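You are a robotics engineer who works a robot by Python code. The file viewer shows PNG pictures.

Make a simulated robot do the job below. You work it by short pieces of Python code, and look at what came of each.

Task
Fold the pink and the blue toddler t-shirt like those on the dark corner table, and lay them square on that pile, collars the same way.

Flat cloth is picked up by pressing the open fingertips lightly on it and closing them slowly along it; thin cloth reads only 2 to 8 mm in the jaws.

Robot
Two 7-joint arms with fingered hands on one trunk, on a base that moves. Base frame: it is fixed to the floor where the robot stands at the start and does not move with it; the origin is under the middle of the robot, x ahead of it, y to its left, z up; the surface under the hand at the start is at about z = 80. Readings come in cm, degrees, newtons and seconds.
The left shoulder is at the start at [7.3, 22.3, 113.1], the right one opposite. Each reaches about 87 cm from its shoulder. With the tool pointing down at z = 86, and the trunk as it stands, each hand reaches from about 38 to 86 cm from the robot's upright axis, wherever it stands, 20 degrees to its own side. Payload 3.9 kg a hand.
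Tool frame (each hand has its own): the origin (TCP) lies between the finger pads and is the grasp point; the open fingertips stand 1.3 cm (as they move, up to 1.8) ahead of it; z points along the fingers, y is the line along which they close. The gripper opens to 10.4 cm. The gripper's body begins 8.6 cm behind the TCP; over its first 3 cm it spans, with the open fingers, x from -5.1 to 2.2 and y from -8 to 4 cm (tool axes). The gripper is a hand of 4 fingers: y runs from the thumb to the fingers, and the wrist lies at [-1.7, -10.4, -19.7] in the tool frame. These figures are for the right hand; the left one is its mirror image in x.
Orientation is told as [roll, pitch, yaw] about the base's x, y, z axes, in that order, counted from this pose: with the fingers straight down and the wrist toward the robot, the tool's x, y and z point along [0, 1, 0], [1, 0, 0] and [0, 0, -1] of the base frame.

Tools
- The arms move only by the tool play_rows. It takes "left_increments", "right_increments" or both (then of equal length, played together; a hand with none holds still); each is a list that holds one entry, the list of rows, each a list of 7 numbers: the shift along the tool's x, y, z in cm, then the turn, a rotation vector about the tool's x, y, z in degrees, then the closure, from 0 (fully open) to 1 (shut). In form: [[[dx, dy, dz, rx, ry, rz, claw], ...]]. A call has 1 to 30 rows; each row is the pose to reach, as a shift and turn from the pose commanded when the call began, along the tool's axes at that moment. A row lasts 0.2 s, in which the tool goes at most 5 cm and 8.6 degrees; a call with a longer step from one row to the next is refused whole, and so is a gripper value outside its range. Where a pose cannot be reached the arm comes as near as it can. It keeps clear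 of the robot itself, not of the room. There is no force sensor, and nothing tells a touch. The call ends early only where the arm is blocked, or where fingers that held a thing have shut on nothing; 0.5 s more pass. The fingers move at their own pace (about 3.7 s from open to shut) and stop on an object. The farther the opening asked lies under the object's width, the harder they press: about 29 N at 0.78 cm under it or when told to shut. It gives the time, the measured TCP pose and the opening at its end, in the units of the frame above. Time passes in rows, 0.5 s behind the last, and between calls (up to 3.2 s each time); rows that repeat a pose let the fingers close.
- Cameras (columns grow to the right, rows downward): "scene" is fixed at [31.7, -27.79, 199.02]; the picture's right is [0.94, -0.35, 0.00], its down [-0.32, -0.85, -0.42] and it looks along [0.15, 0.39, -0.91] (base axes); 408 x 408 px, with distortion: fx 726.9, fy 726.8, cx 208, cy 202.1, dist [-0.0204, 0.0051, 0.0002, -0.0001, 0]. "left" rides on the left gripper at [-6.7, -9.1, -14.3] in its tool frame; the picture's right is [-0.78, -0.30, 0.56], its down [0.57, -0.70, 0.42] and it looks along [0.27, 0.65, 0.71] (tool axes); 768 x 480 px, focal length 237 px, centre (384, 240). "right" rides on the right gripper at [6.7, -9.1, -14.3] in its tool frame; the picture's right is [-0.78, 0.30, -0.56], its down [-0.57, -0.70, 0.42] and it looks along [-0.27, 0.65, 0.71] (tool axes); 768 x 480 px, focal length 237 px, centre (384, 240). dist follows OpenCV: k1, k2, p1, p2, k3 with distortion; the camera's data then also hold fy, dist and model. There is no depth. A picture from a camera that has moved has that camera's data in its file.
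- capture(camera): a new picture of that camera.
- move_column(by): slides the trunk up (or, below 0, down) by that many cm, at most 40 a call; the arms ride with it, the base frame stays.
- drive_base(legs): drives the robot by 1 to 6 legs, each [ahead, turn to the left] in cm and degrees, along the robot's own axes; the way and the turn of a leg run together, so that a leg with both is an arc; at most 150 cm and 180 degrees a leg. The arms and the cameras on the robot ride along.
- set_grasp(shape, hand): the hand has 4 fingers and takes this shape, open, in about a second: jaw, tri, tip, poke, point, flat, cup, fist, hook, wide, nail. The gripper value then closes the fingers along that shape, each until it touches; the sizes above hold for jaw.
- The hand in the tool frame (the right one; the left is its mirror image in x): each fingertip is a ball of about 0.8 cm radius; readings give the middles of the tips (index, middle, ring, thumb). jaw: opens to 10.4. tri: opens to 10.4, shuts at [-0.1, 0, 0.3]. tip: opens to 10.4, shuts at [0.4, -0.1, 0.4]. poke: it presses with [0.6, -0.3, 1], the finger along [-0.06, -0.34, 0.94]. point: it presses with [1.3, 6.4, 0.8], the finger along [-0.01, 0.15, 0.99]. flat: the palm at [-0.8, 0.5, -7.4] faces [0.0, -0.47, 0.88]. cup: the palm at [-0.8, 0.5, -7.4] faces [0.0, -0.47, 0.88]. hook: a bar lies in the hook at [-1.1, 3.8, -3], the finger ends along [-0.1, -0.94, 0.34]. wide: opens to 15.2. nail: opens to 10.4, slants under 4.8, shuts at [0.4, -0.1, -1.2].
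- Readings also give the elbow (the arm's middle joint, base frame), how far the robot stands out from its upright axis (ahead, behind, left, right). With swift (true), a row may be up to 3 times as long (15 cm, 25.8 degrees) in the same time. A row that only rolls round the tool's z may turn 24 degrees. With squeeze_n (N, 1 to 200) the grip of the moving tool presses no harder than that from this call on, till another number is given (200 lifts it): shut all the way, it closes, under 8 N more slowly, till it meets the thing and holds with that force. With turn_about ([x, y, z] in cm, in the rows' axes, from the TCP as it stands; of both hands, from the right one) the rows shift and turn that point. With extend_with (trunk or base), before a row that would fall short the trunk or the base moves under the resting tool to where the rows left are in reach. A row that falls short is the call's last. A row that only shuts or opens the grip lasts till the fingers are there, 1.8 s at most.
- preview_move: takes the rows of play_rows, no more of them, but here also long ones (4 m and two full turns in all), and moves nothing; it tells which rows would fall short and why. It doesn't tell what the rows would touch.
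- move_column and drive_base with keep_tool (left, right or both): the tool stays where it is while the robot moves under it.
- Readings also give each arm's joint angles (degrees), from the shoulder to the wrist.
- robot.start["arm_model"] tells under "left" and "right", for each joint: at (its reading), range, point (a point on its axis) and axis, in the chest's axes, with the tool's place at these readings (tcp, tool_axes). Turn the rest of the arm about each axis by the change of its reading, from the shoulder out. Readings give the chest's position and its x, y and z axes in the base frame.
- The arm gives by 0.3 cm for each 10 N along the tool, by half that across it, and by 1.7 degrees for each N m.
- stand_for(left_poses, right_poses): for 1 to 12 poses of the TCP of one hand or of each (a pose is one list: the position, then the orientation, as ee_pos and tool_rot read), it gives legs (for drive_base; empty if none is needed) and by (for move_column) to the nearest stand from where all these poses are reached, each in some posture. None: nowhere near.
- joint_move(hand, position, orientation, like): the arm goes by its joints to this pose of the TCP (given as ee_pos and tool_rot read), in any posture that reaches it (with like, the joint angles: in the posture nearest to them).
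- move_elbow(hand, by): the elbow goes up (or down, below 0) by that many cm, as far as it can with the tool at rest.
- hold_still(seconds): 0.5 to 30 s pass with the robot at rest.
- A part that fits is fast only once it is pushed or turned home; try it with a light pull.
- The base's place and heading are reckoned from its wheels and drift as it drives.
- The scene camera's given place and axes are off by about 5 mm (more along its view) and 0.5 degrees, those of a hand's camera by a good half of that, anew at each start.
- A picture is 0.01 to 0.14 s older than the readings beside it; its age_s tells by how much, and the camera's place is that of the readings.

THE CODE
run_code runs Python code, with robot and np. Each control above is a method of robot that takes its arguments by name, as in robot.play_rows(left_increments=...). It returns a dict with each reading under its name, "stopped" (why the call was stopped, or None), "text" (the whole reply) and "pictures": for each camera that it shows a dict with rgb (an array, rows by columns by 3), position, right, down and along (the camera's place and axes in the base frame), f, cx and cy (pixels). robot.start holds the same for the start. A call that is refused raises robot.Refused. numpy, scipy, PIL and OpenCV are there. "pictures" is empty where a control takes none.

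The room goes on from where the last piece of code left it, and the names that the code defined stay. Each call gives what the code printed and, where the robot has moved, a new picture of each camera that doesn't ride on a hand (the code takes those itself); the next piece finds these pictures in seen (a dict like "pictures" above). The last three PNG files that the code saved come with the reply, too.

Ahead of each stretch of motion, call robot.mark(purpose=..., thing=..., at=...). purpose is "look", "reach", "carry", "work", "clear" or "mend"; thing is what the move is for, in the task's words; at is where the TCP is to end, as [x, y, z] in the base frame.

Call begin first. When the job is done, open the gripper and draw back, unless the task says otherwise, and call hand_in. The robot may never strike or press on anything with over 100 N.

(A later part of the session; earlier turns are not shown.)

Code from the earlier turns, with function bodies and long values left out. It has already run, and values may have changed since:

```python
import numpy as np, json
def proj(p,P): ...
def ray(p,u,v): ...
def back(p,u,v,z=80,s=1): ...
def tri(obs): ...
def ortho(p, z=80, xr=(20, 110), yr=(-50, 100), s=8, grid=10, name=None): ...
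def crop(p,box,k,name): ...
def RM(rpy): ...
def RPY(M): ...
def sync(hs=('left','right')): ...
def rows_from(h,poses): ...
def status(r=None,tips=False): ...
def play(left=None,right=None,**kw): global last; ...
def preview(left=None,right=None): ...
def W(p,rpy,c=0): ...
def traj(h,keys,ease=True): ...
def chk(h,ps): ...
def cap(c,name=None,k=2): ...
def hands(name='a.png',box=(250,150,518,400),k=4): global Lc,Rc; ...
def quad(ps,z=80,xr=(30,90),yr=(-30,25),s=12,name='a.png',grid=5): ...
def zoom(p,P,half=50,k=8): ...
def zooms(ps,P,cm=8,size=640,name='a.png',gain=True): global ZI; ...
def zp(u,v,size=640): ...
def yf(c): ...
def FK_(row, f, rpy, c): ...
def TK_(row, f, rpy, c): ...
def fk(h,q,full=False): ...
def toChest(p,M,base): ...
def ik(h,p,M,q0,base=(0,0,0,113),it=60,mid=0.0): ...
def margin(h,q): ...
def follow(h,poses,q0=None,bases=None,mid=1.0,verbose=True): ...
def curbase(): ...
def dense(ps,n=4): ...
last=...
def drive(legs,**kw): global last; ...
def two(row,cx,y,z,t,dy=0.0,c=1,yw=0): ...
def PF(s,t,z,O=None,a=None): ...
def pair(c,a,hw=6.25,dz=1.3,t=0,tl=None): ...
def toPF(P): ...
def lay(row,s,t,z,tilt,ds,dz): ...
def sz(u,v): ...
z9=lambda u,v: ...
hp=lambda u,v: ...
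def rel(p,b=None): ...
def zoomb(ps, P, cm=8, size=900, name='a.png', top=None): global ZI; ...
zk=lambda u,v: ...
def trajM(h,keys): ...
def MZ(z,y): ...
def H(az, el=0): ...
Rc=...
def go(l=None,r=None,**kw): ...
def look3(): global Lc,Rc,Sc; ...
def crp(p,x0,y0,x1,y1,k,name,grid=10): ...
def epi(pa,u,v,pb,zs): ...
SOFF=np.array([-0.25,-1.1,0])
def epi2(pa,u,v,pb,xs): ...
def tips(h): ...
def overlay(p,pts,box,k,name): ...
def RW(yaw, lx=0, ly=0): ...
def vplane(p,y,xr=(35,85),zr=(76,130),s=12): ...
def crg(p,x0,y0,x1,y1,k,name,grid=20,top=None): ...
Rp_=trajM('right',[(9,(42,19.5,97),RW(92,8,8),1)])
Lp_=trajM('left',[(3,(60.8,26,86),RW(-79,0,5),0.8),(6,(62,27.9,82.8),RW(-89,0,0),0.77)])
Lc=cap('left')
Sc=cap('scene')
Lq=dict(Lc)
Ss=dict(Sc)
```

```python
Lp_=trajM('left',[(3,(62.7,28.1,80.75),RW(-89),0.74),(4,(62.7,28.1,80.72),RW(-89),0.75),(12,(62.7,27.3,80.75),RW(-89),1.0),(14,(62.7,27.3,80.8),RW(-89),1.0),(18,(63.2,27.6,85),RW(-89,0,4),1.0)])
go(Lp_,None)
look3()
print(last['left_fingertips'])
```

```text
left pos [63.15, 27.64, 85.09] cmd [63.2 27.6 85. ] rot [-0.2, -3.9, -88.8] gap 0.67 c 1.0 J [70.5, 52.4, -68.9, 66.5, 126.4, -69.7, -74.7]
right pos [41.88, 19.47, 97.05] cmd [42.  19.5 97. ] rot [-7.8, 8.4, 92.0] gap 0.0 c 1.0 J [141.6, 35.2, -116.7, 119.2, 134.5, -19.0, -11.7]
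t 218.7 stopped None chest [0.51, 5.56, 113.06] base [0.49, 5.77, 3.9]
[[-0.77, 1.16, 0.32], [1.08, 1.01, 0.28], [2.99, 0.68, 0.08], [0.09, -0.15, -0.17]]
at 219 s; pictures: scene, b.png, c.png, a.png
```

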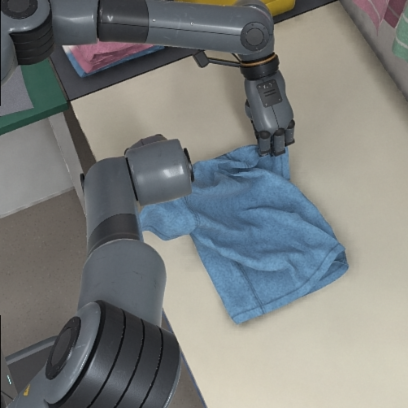

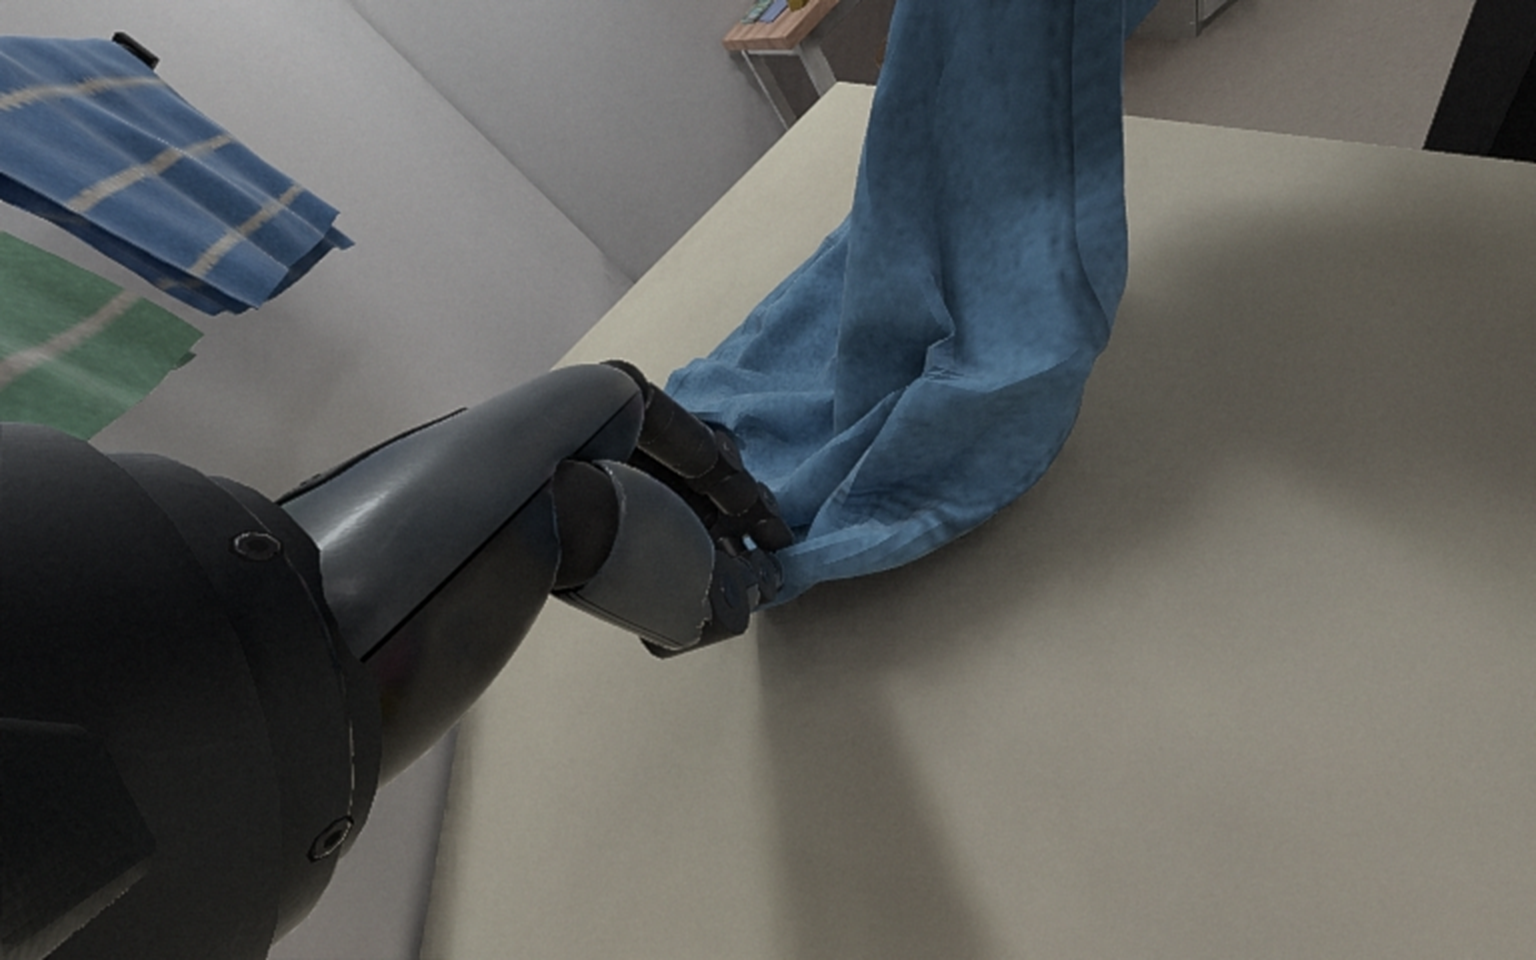

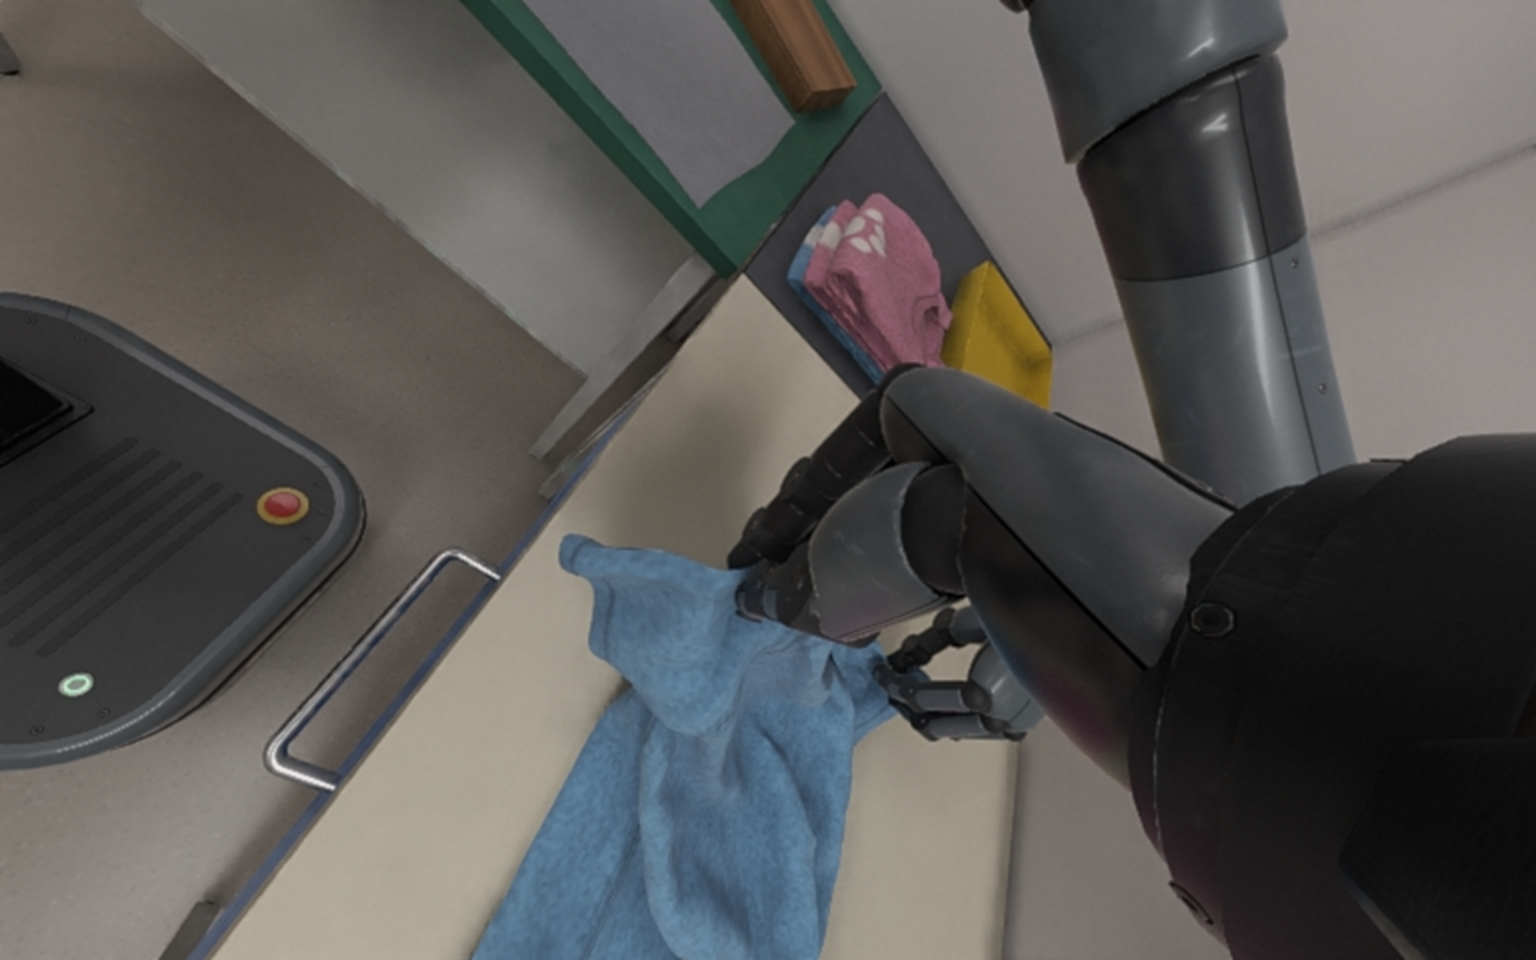

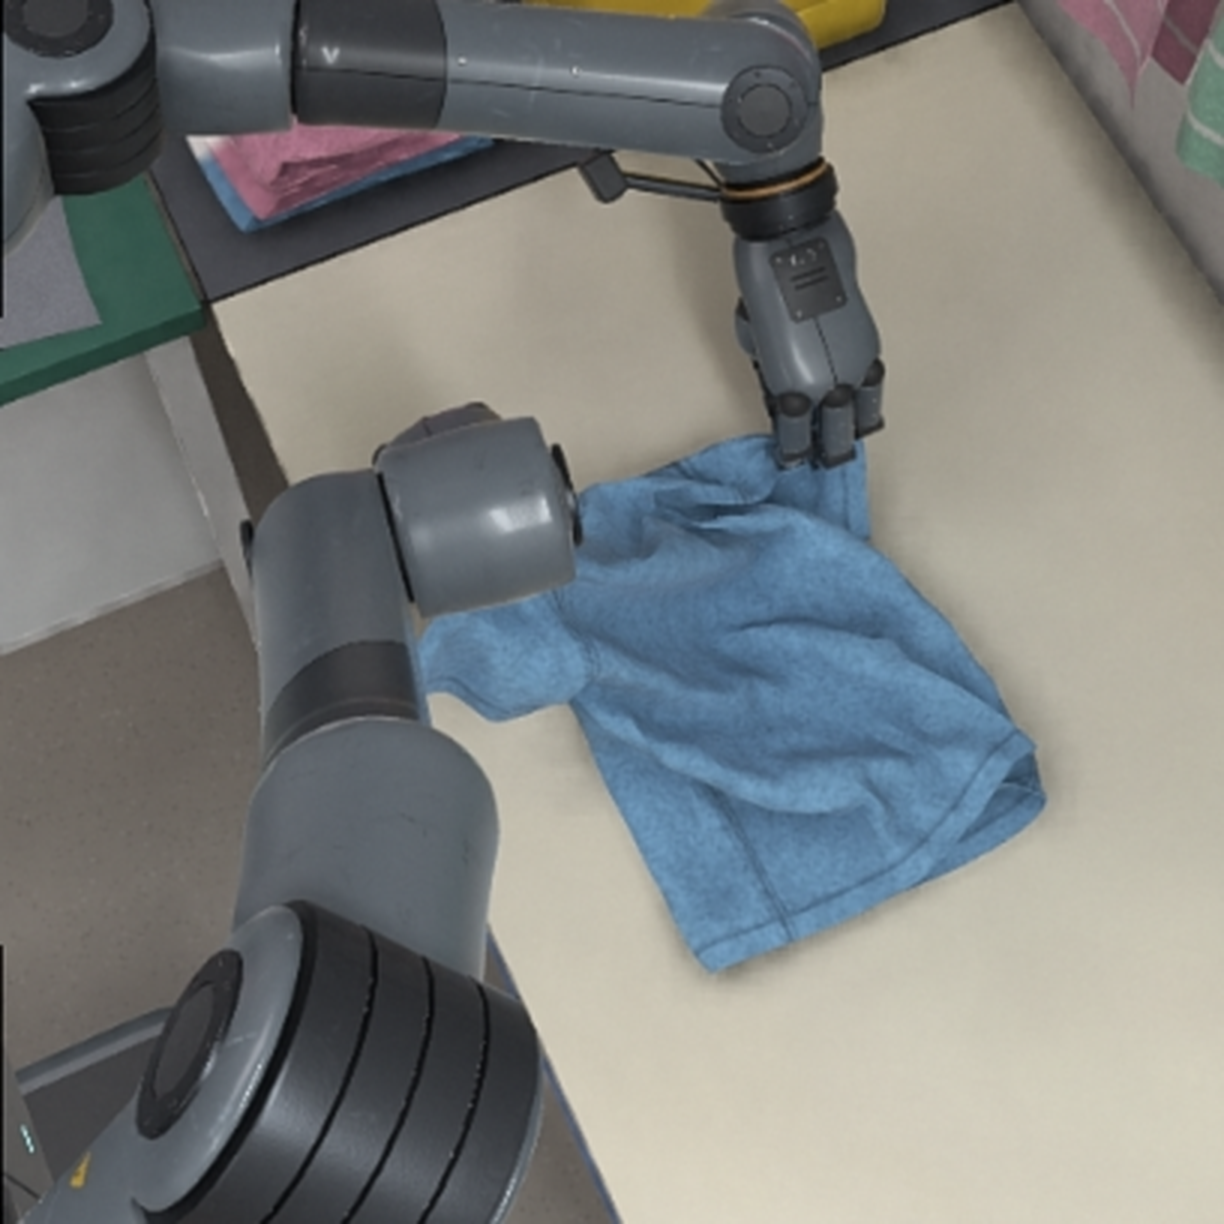

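```python
Lp_=trajM('left',[(5,(70,23,97),RW(-87,10,6),1),(16,(76.3,1,120.5),RW(-80,33,8),1)])
Rp_=trajM('right',[(5,(42.5,18,102),RW(92,8,5),1),(16,(45,-1,122.5),RW(93,12,-3),1)])
print(chk('left',Lp_),chk('right',Rp_),[round(float(np.linalg.norm(a_[0]-b_[0])),1) for a_,b_ in zip(Lp_,Rp_)])
follow('left',Lp_[3::4]); follow('right',Rp_[3::4]); print(preview(Lp_,Rp_)[:300])
```

```text
(np.float64(3.97), np.float64(2.94)) (np.float64(3.53), np.float64(1.07)) [25.8, 26.2, 26.9, 27.8, 28.4, 28.8, 29.2, 29.7, 30.0, 30.4, 30.7, 31.0, 31.2, 31.3, 31.4, 31.4]
left [68.7 24.2 94.3] [  7.  -6. -87.] J [ 74.  47. -55.  62. 116. -73. -69.] err 0.0 0.0 elb z 112
left [ 72.5  17.1 104.9] [ 17.  -8. -85.] J [ 81.  42. -50.  63. 107. -68. -59.] err 0.0 0.0 elb z 115
left [ 75.2   6.5 115.5] [ 27. -12. -82.] J [ 92.  32. -50.  59.  97. -61. -49.] err 0.0 0.0 elb z 119
left [ 76.3   1.  120.5] [ 31. -13. -81.] J [ 99.  23. -49.  49.  92. -58. -47.] err 0.0 0.0 elb z 122
right [ 42.4  18.5 100.7] [-8.  6. 92.] J [ 125.   49. -101.  123.  112.  -33.    1.] err 0.0 0.0 elb z 134
right [ 43.2  13.8 107.7] [-9.  3. 92.] J [115.  64. -84. 127. 115. -47.  -6.] err 0.0 0.0 elb z 131
right [ 44.4   4.3 117.5] [-11.  -1.  93.] J [106.  81. -63. 124. 130. -63. -21.] err 0.0 0.0 elb z 128
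right [ 45.   -1.  122.5] [-12.  -2.  93.] J [ 98.  86. -49. 118. 135. -73. -26.] err 0.0 0.0 elb z 127
every row is in reach
left fingertips at the last pose, as now bent (base frame): [[75.9, -0.3, 120.2], [77.4, 0.3, 121.1], [78.8, 1.2, 122.1], [76.2, 1.1, 120.7]]
right fingertips at the last pose, as now bent (base frame): [[44.3, -0.8, 122.0], [46.0, -0.5, 122.3], [47.7, -0.9, 123.1], [45.3, -1.8
at 219 s; pictures: scene
```

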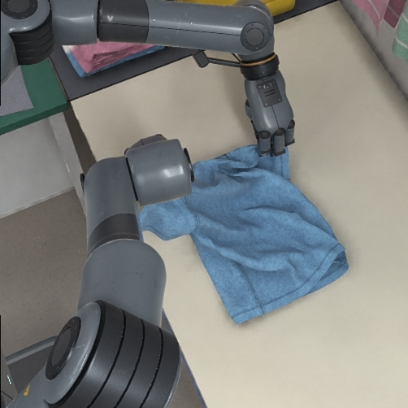

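```python
robot.mark(purpose='work',thing='blue t-shirt, spread it by its sleeves',at=[76.3,1,120.5])
go(Lp_,Rp_)
look3()
```

```text
left pos [76.23, 1.0, 120.52] cmd [ 76.3   1.  120.5] rot [31.3, -13.5, -81.4] gap 0.65 c 1.0 J [106.8, 27.6, -67.2, 49.0, 110.4, -50.7, -48.4]
right pos [44.89, -1.05, 122.55] cmd [ 45.   -1.  122.5] rot [-12.0, -2.1, 93.0] gap 0.0 c 1.0 J [145.5, 87.8, -103.2, 115.9, 149.9, -64.1, -39.1]
t 222.5 stopped None chest [0.54, 5.49, 112.94] base [0.49, 5.77, 3.9]
at 224 s; pictures: scene, b.png, c.png, a.png
```

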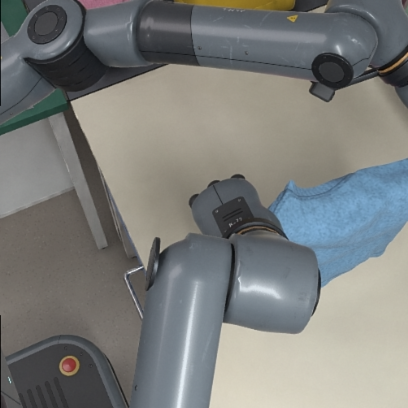

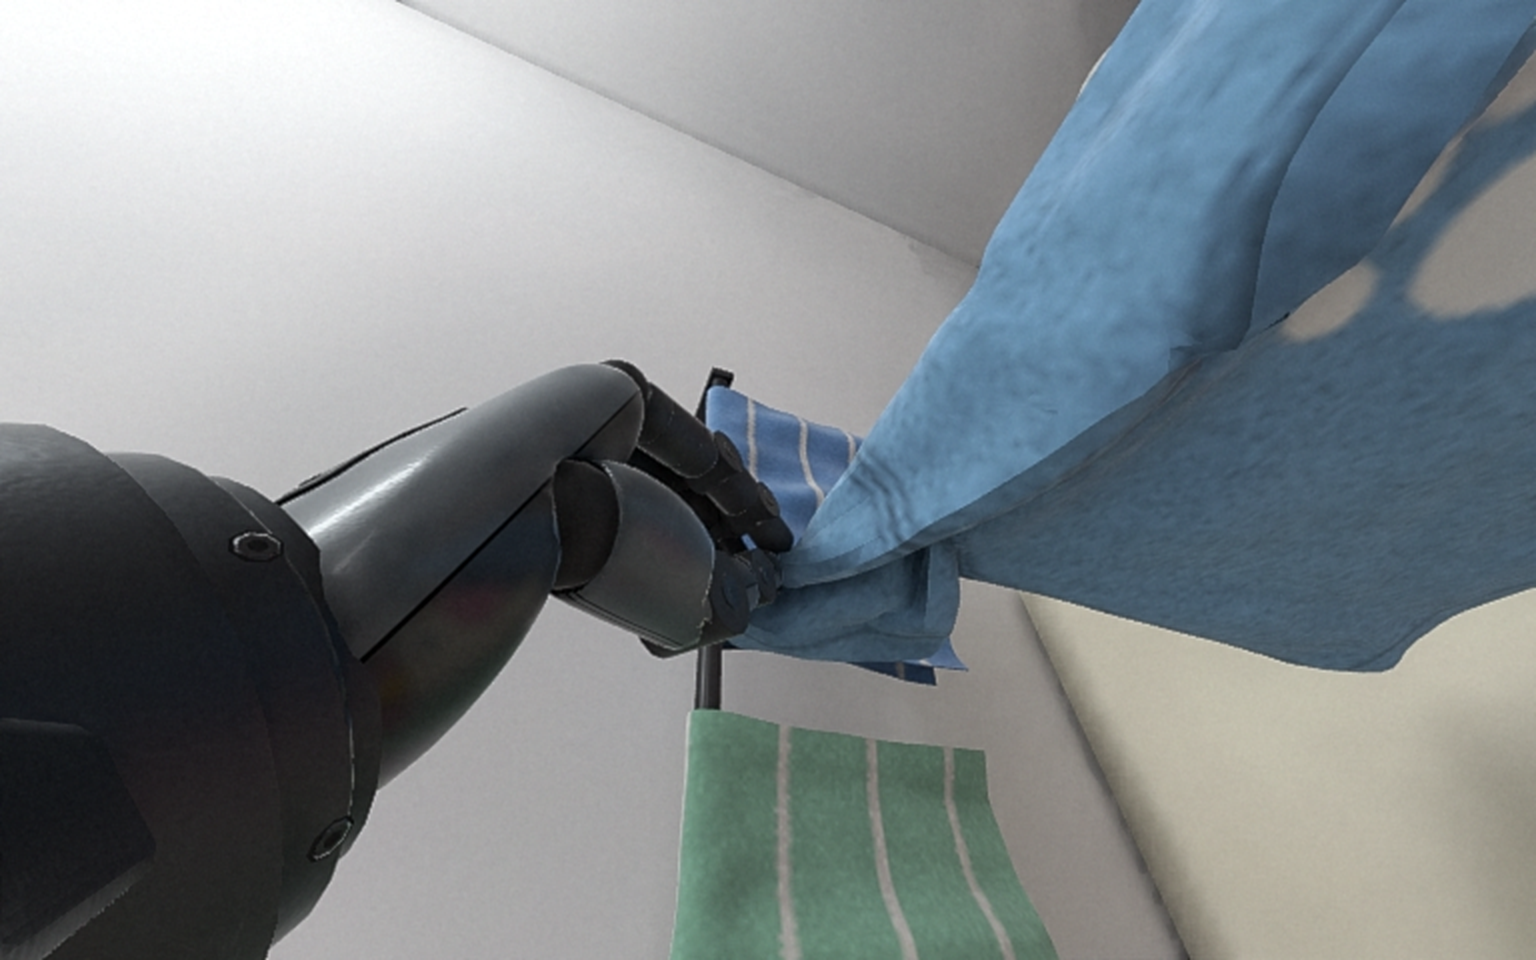

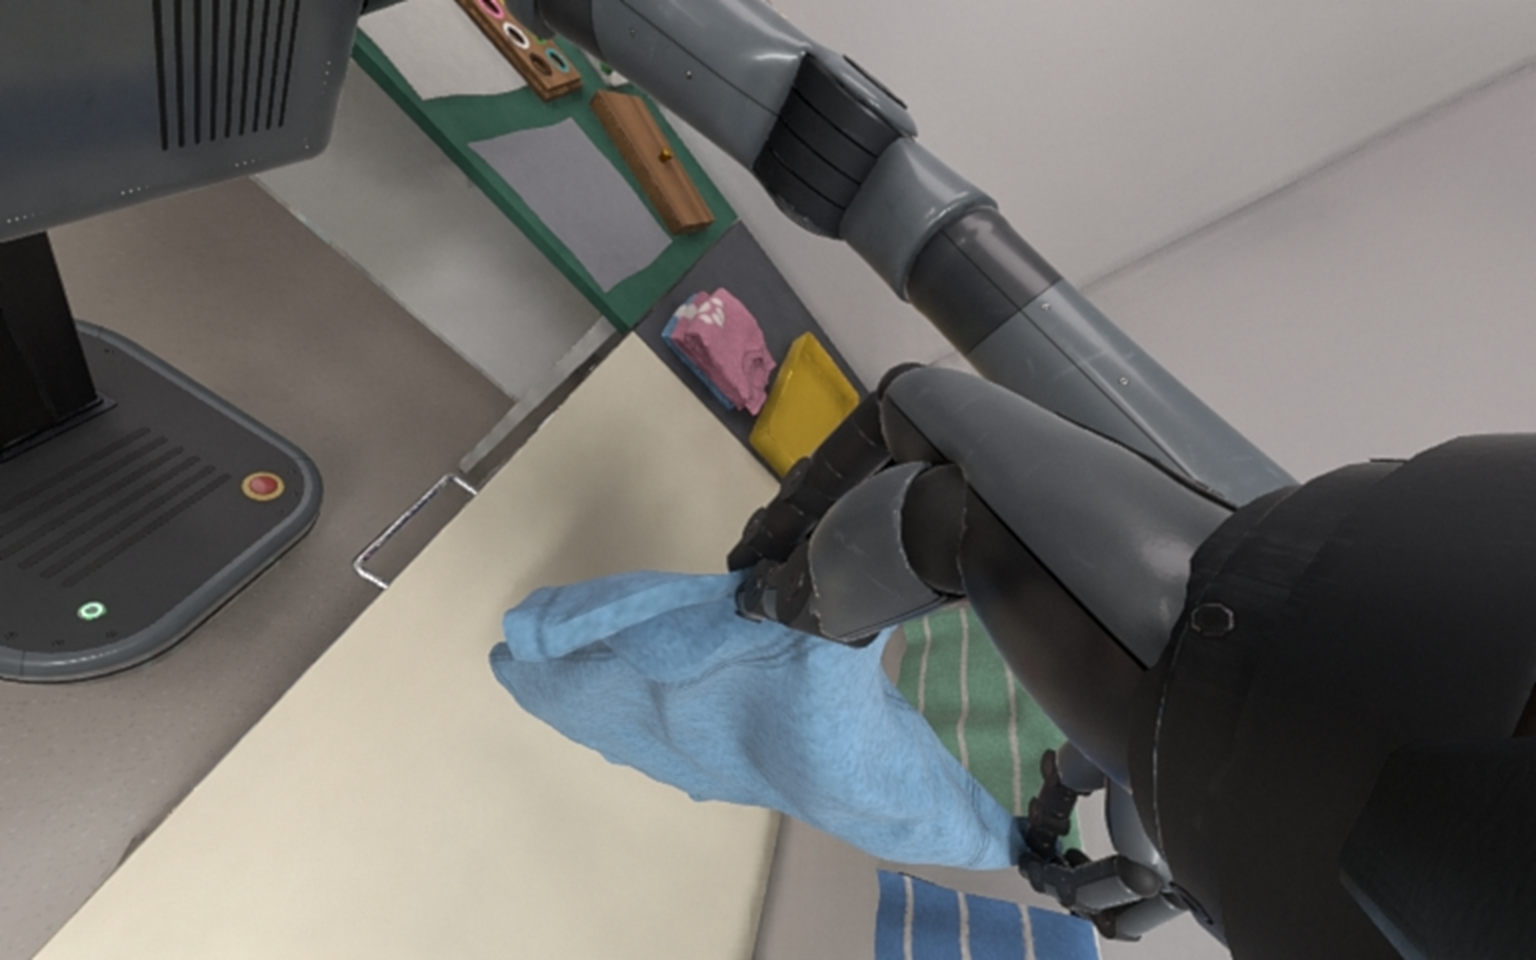

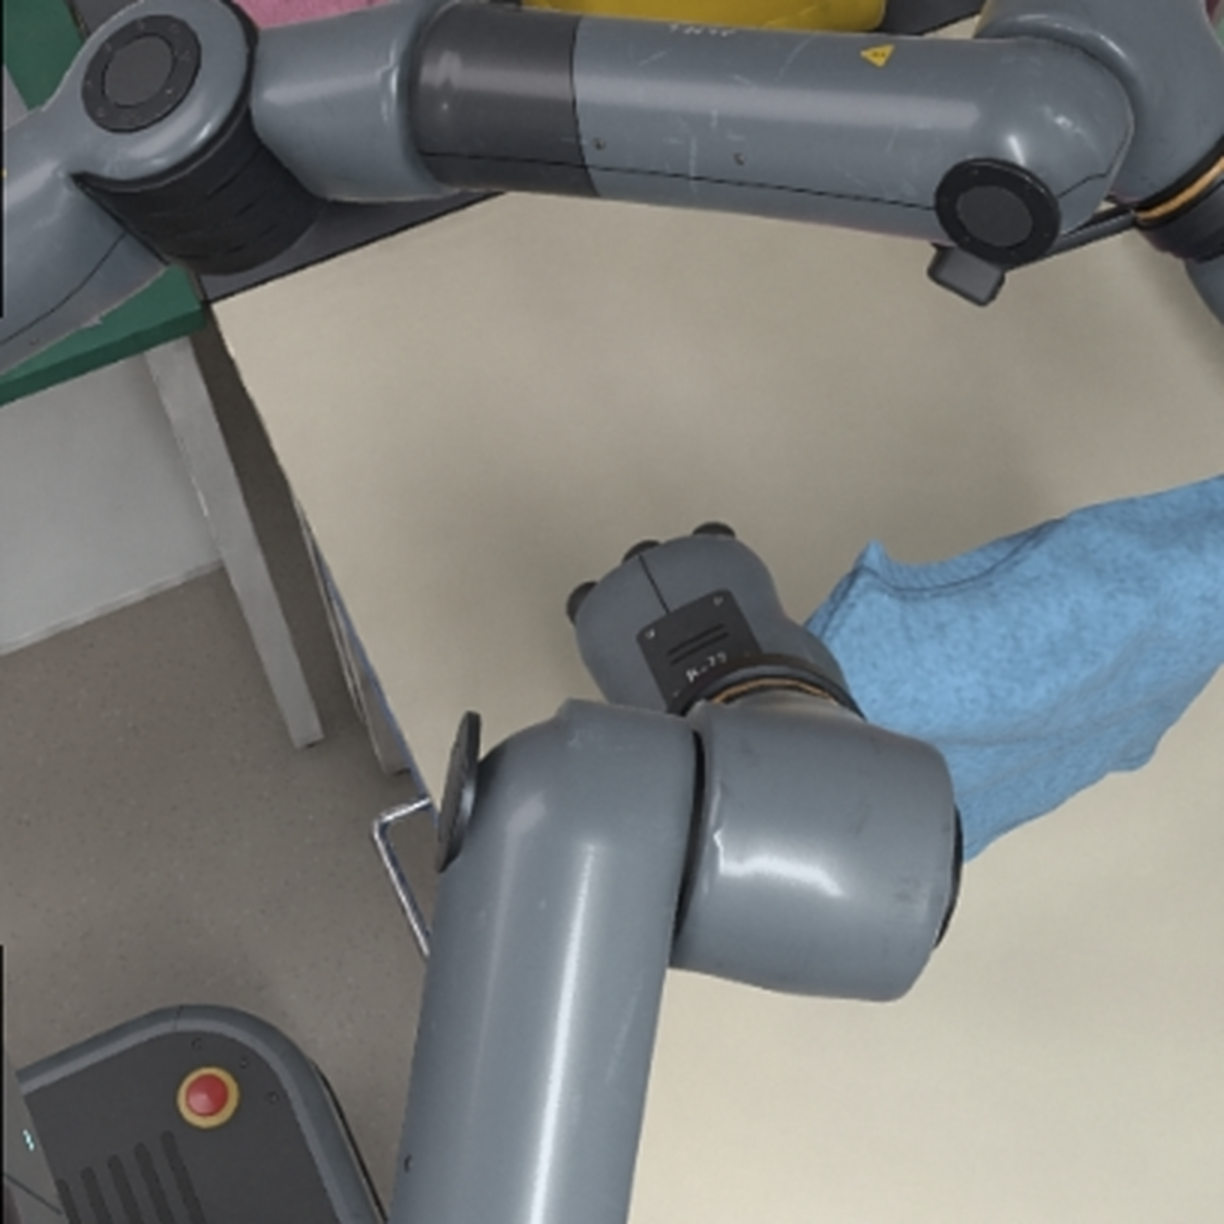

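```python
Ss=dict(Sc); Ss['position']=np.array(Sc['position'])+SOFF
Lq=dict(Lc); Lq['cx']=Lc['cx']-4; Lq['cy']=Lc['cy']-3
print(tri([(Rc,348,399),(Ss,381,256)]), tri([(Lq,695,335),(Ss,381,256)]))
crg(Rc,235,275,520,440,5,'a.png')
crp(Sc,260,150,408,300,7,'b.png')
crg(Lc,440,100,768,345,4,'c.png',top=150)
for z_ in (80,82,84,86): print(np.round(back(Rc,246,330,z_),1),np.round(back(Rc,348,399,z_),1),np.round(back(Lq,695,335,z_),1),np.round(back(Ss,381,256,z_),1))
```

```text
(array([72.31868743, -0.33657659, 88.20691434]), [np.float64(0.25), np.float64(0.25)]) (array([74.28992059,  1.66254531, 81.74344045]), [np.float64(0.44), np.float64(0.44)])
[48.5  1.9 80. ] [78.7  1.3 80. ] [74.3  1.5 80. ] [75.4  2.1 80. ]
[48.   1.4 82. ] [77.1  0.8 82. ] [73.8  1.8 82. ] [74.7  1.5 82. ]
[47.6  0.9 84. ] [75.5  0.4 84. ] [73.2  2.2 84. ] [73.9  1.  84. ]
[47.1  0.4 86. ] [74.  -0.1 86. ] [72.7  2.5 86. ] [73.2  0.5 86. ]
at 224 s; pictures: a.png, b.png, c.png
```

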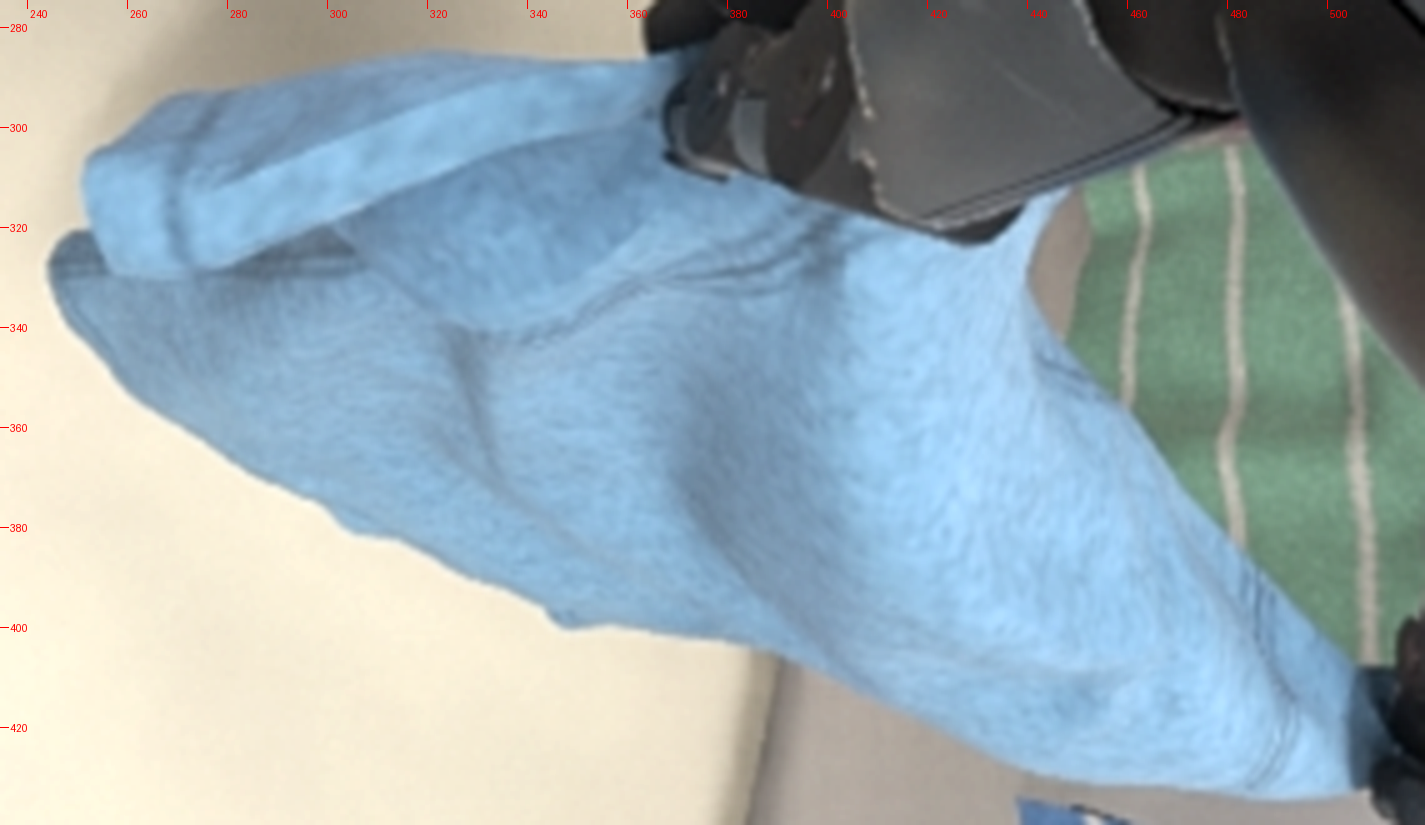

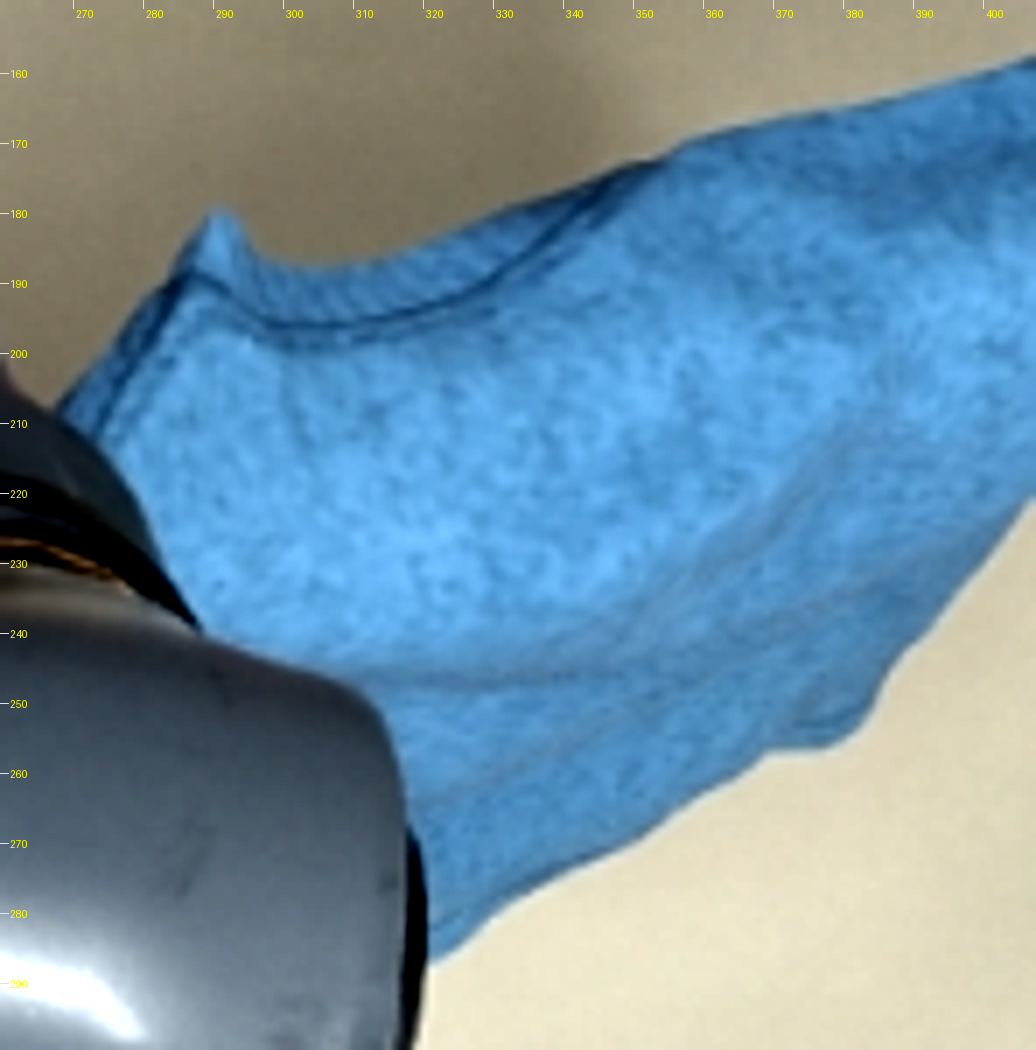

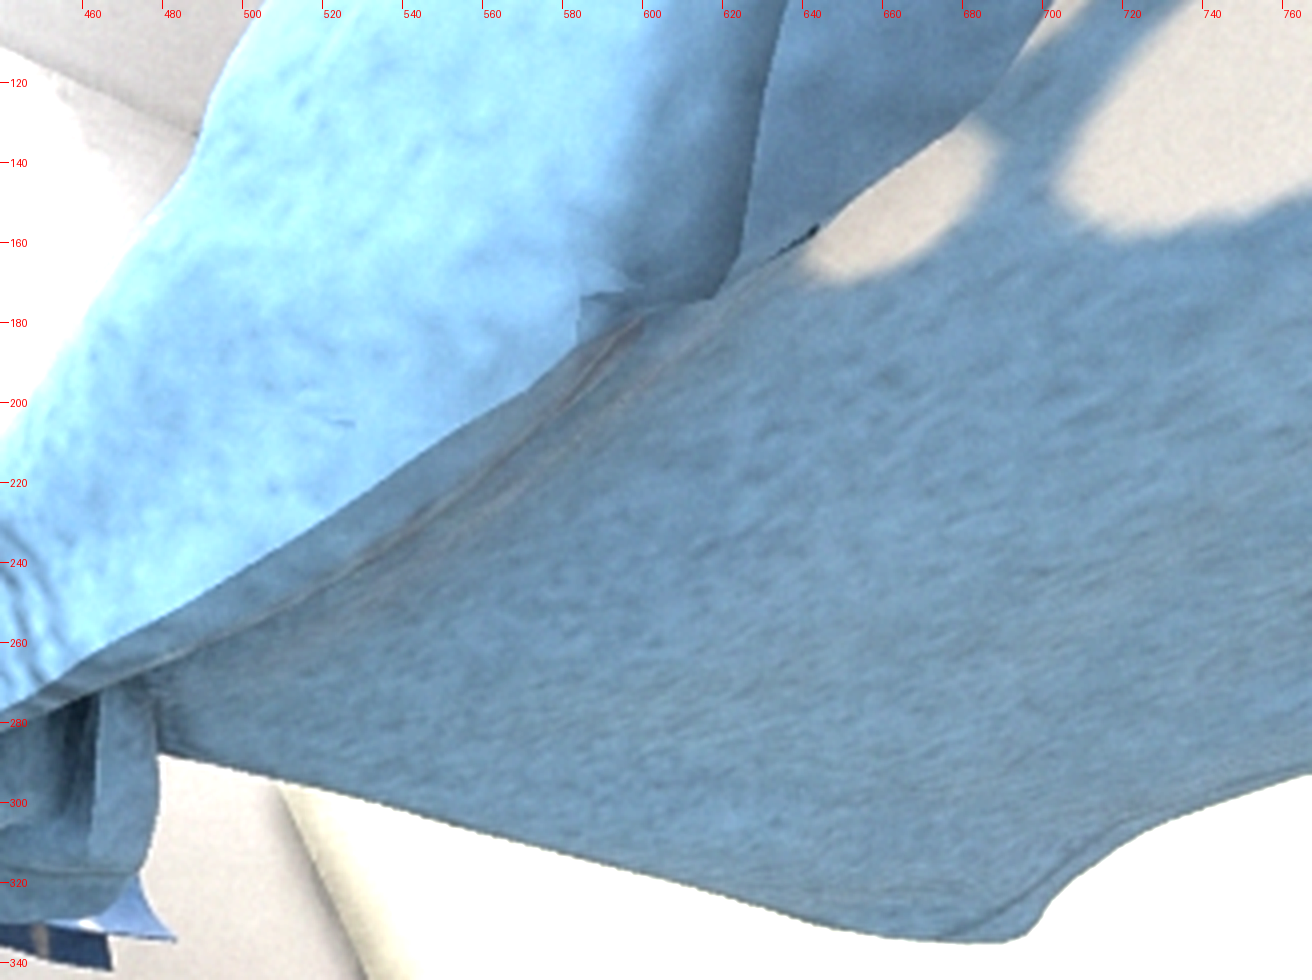

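```python
Lp_=trajM('left',[(4,(76.6,4,115.5),RW(-80,32,8),1),(9,(77,16,104.5),RW(-78,30,5),1),(15,(77.3,31.5,89.5),RW(-74,30,0),1)])
Rp_=trajM('right',[(4,(45,3,117),RW(92,11,0),1),(9,(45,16,105.5),RW(91,5,8),1),(15,(45.2,32.5,90.3),RW(90,0,10),1)])
print(chk('left',Lp_),chk('right',Rp_),[round(float(np.linalg.norm(a_[0]-b_[0])),1) for a_,b_ in zip(Lp_,Rp_)])
follow('left',Lp_[2::4]); follow('right',Rp_[2::4])
robot.mark(purpose='work',thing='blue t-shirt, lay it out face down',at=[77.3,31.5,89.5])
go(Lp_,Rp_)
look3()
```

```text
(np.float64(4.72), np.float64(1.01)) (np.float64(4.9), np.float64(2.37)) [31.5, 31.5, 31.6, 31.7, 31.7, 31.8, 31.9, 31.9, 32.0, 32.1, 32.1, 32.1, 32.1, 32.1, 32.1]
left [ 76.5   2.9 117.2] [ 31. -13. -81.] J [100.  30. -63.  55. 104. -50. -47.] err 0.0 0.0 elb z 123
left [ 76.9  10.5 109.3] [ 29. -12. -80.] J [ 88.  39. -60.  66. 101. -49. -50.] err 0.0 0.0 elb z 118
left [77.1 22.2 98.5] [ 29. -10. -78.] J [ 73.  46. -54.  68. 101. -49. -63.] err 0.0 0.0 elb z 112
left [77.3 31.5 89.5] [ 29.  -8. -76.] J [ 63.  45. -47.  59. 102. -50. -78.] err 0.0 0.0 elb z 108
right [ 45.    1.6 118.8] [-11.  -1.  92.] J [121.  86. -78. 122. 138. -63. -28.] err 0.0 0.0 elb z 130
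right [ 45.   10.2 110.5] [-7.  5. 91.] J [110.  67. -76. 122. 120. -58. -11.] err 0.0 0.0 elb z 129
right [45.1 22.7 99.4] [-3.  9. 91.] J [104.  39. -82. 108. 103. -53.   2.] err 0.0 0.0 elb z 125
right [45.2 32.5 90.3] [ 0. 10. 90.] J [ 97.  15. -84.  85.  96. -52.   3.] err 0.0 0.0 elb z 118
left pos [77.18, 31.52, 89.54] cmd [77.3 31.5 89.5] rot [29.0, -7.8, -76.1] gap 0.65 c 1.0 J [71.0, 50.0, -65.3, 58.7, 119.0, -43.5, -82.0]
right pos [45.06, 32.54, 90.35] cmd [45.2 32.5 90.3] rot [-0.3, 9.8, 90.0] gap 0.0 c 1.0 J [120.9, 10.4, -106.1, 82.4, 132.3, -33.1, -10.2]
t 227.6 stopped None chest [0.53, 5.53, 113.06] base [0.49, 5.77, 3.9]
at 229 s; pictures: scene, b.png, c.png, a.png
```

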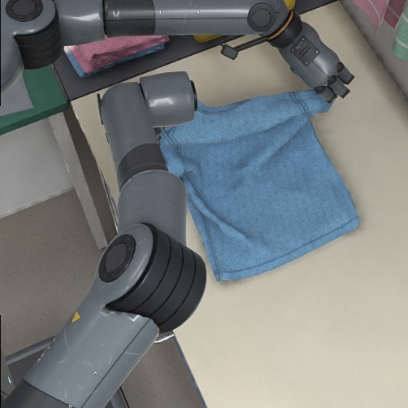

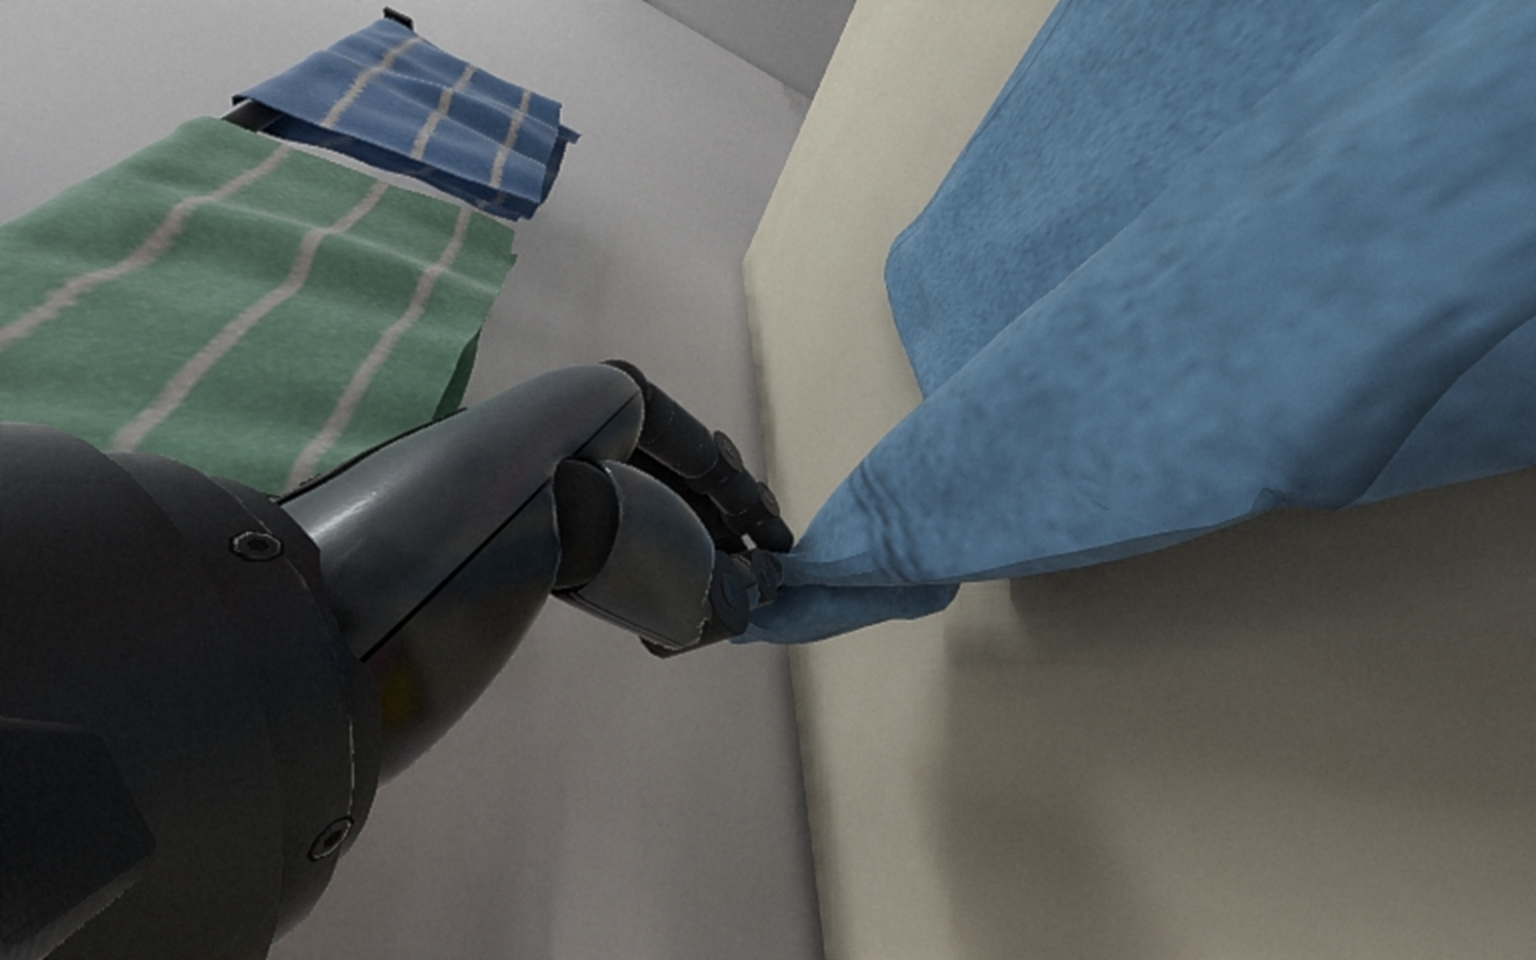

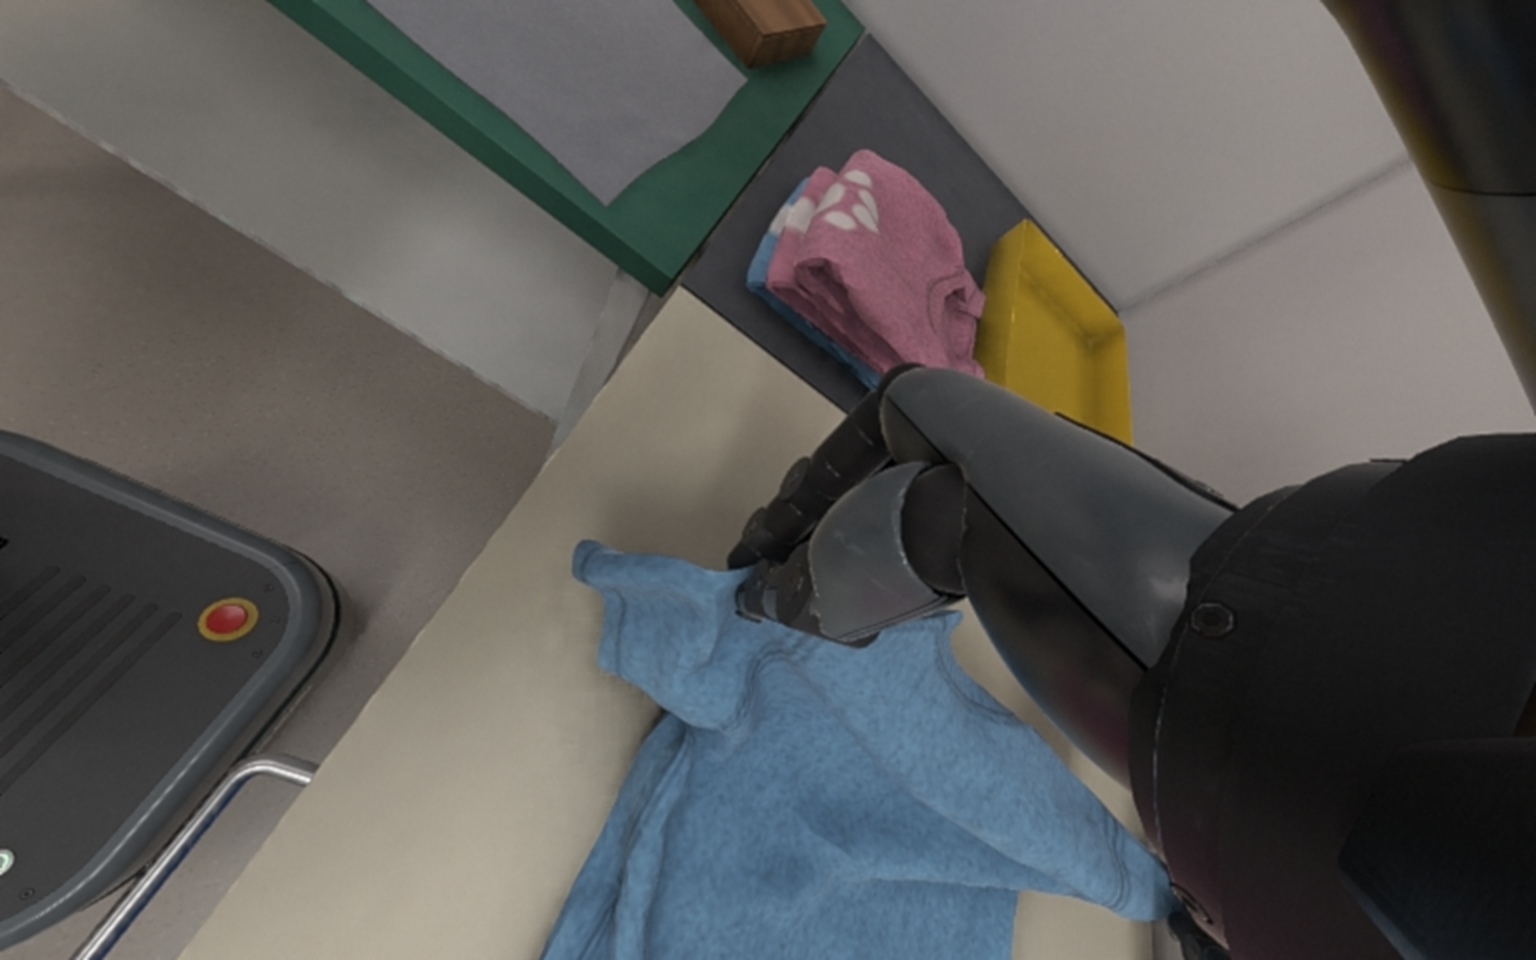

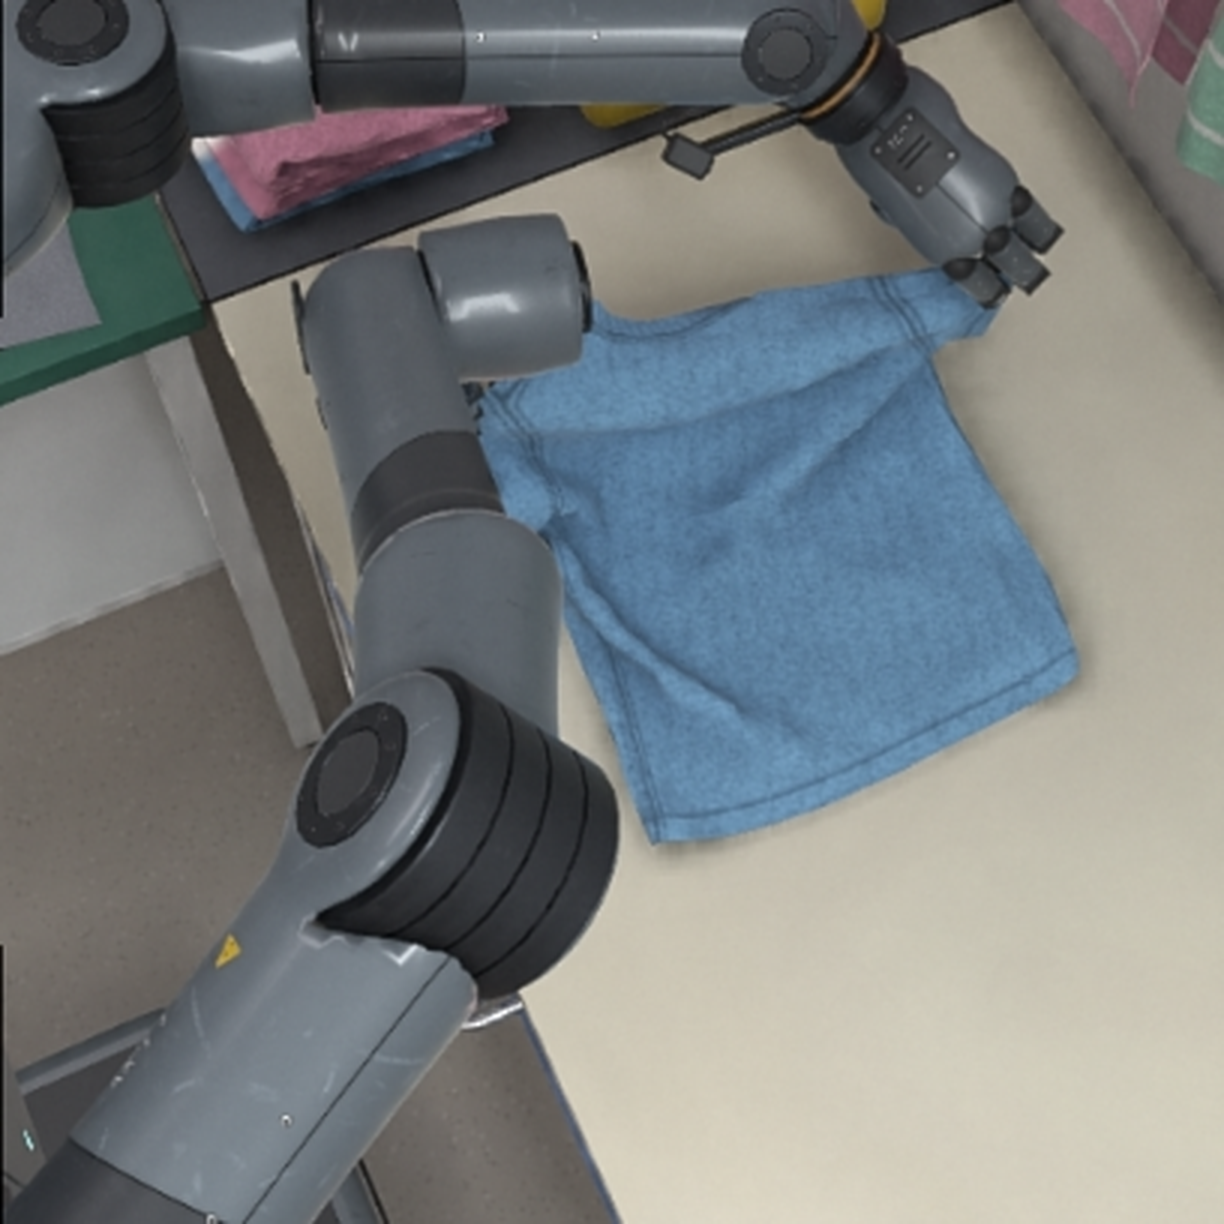

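```python
Ss=dict(Sc); Ss['position']=np.array(Sc['position'])+SOFF
quad([Ss,Rc],z=80.3,xr=(30,90),yr=(0,52),s=14,name='a.png')
for nm_,(u_,v_) in dict(hemB=(655,843),hemA=(1078,678),hemM=(870,780),armA=(932,357),sideB=(565,620)).items(): print(nm_,np.round(back(Ss,u_/3-.33,v_/3-.33,80.3),1))
```

```text
hemB [47.1  7.8 80.3]
hemA [74.2  8.5 80.3]
hemM [60.1  7.  80.3]
armA [75.1 31.7 80.3]
sideB [47.1 22.8 80.3]
at 229 s; pictures: a.png
```

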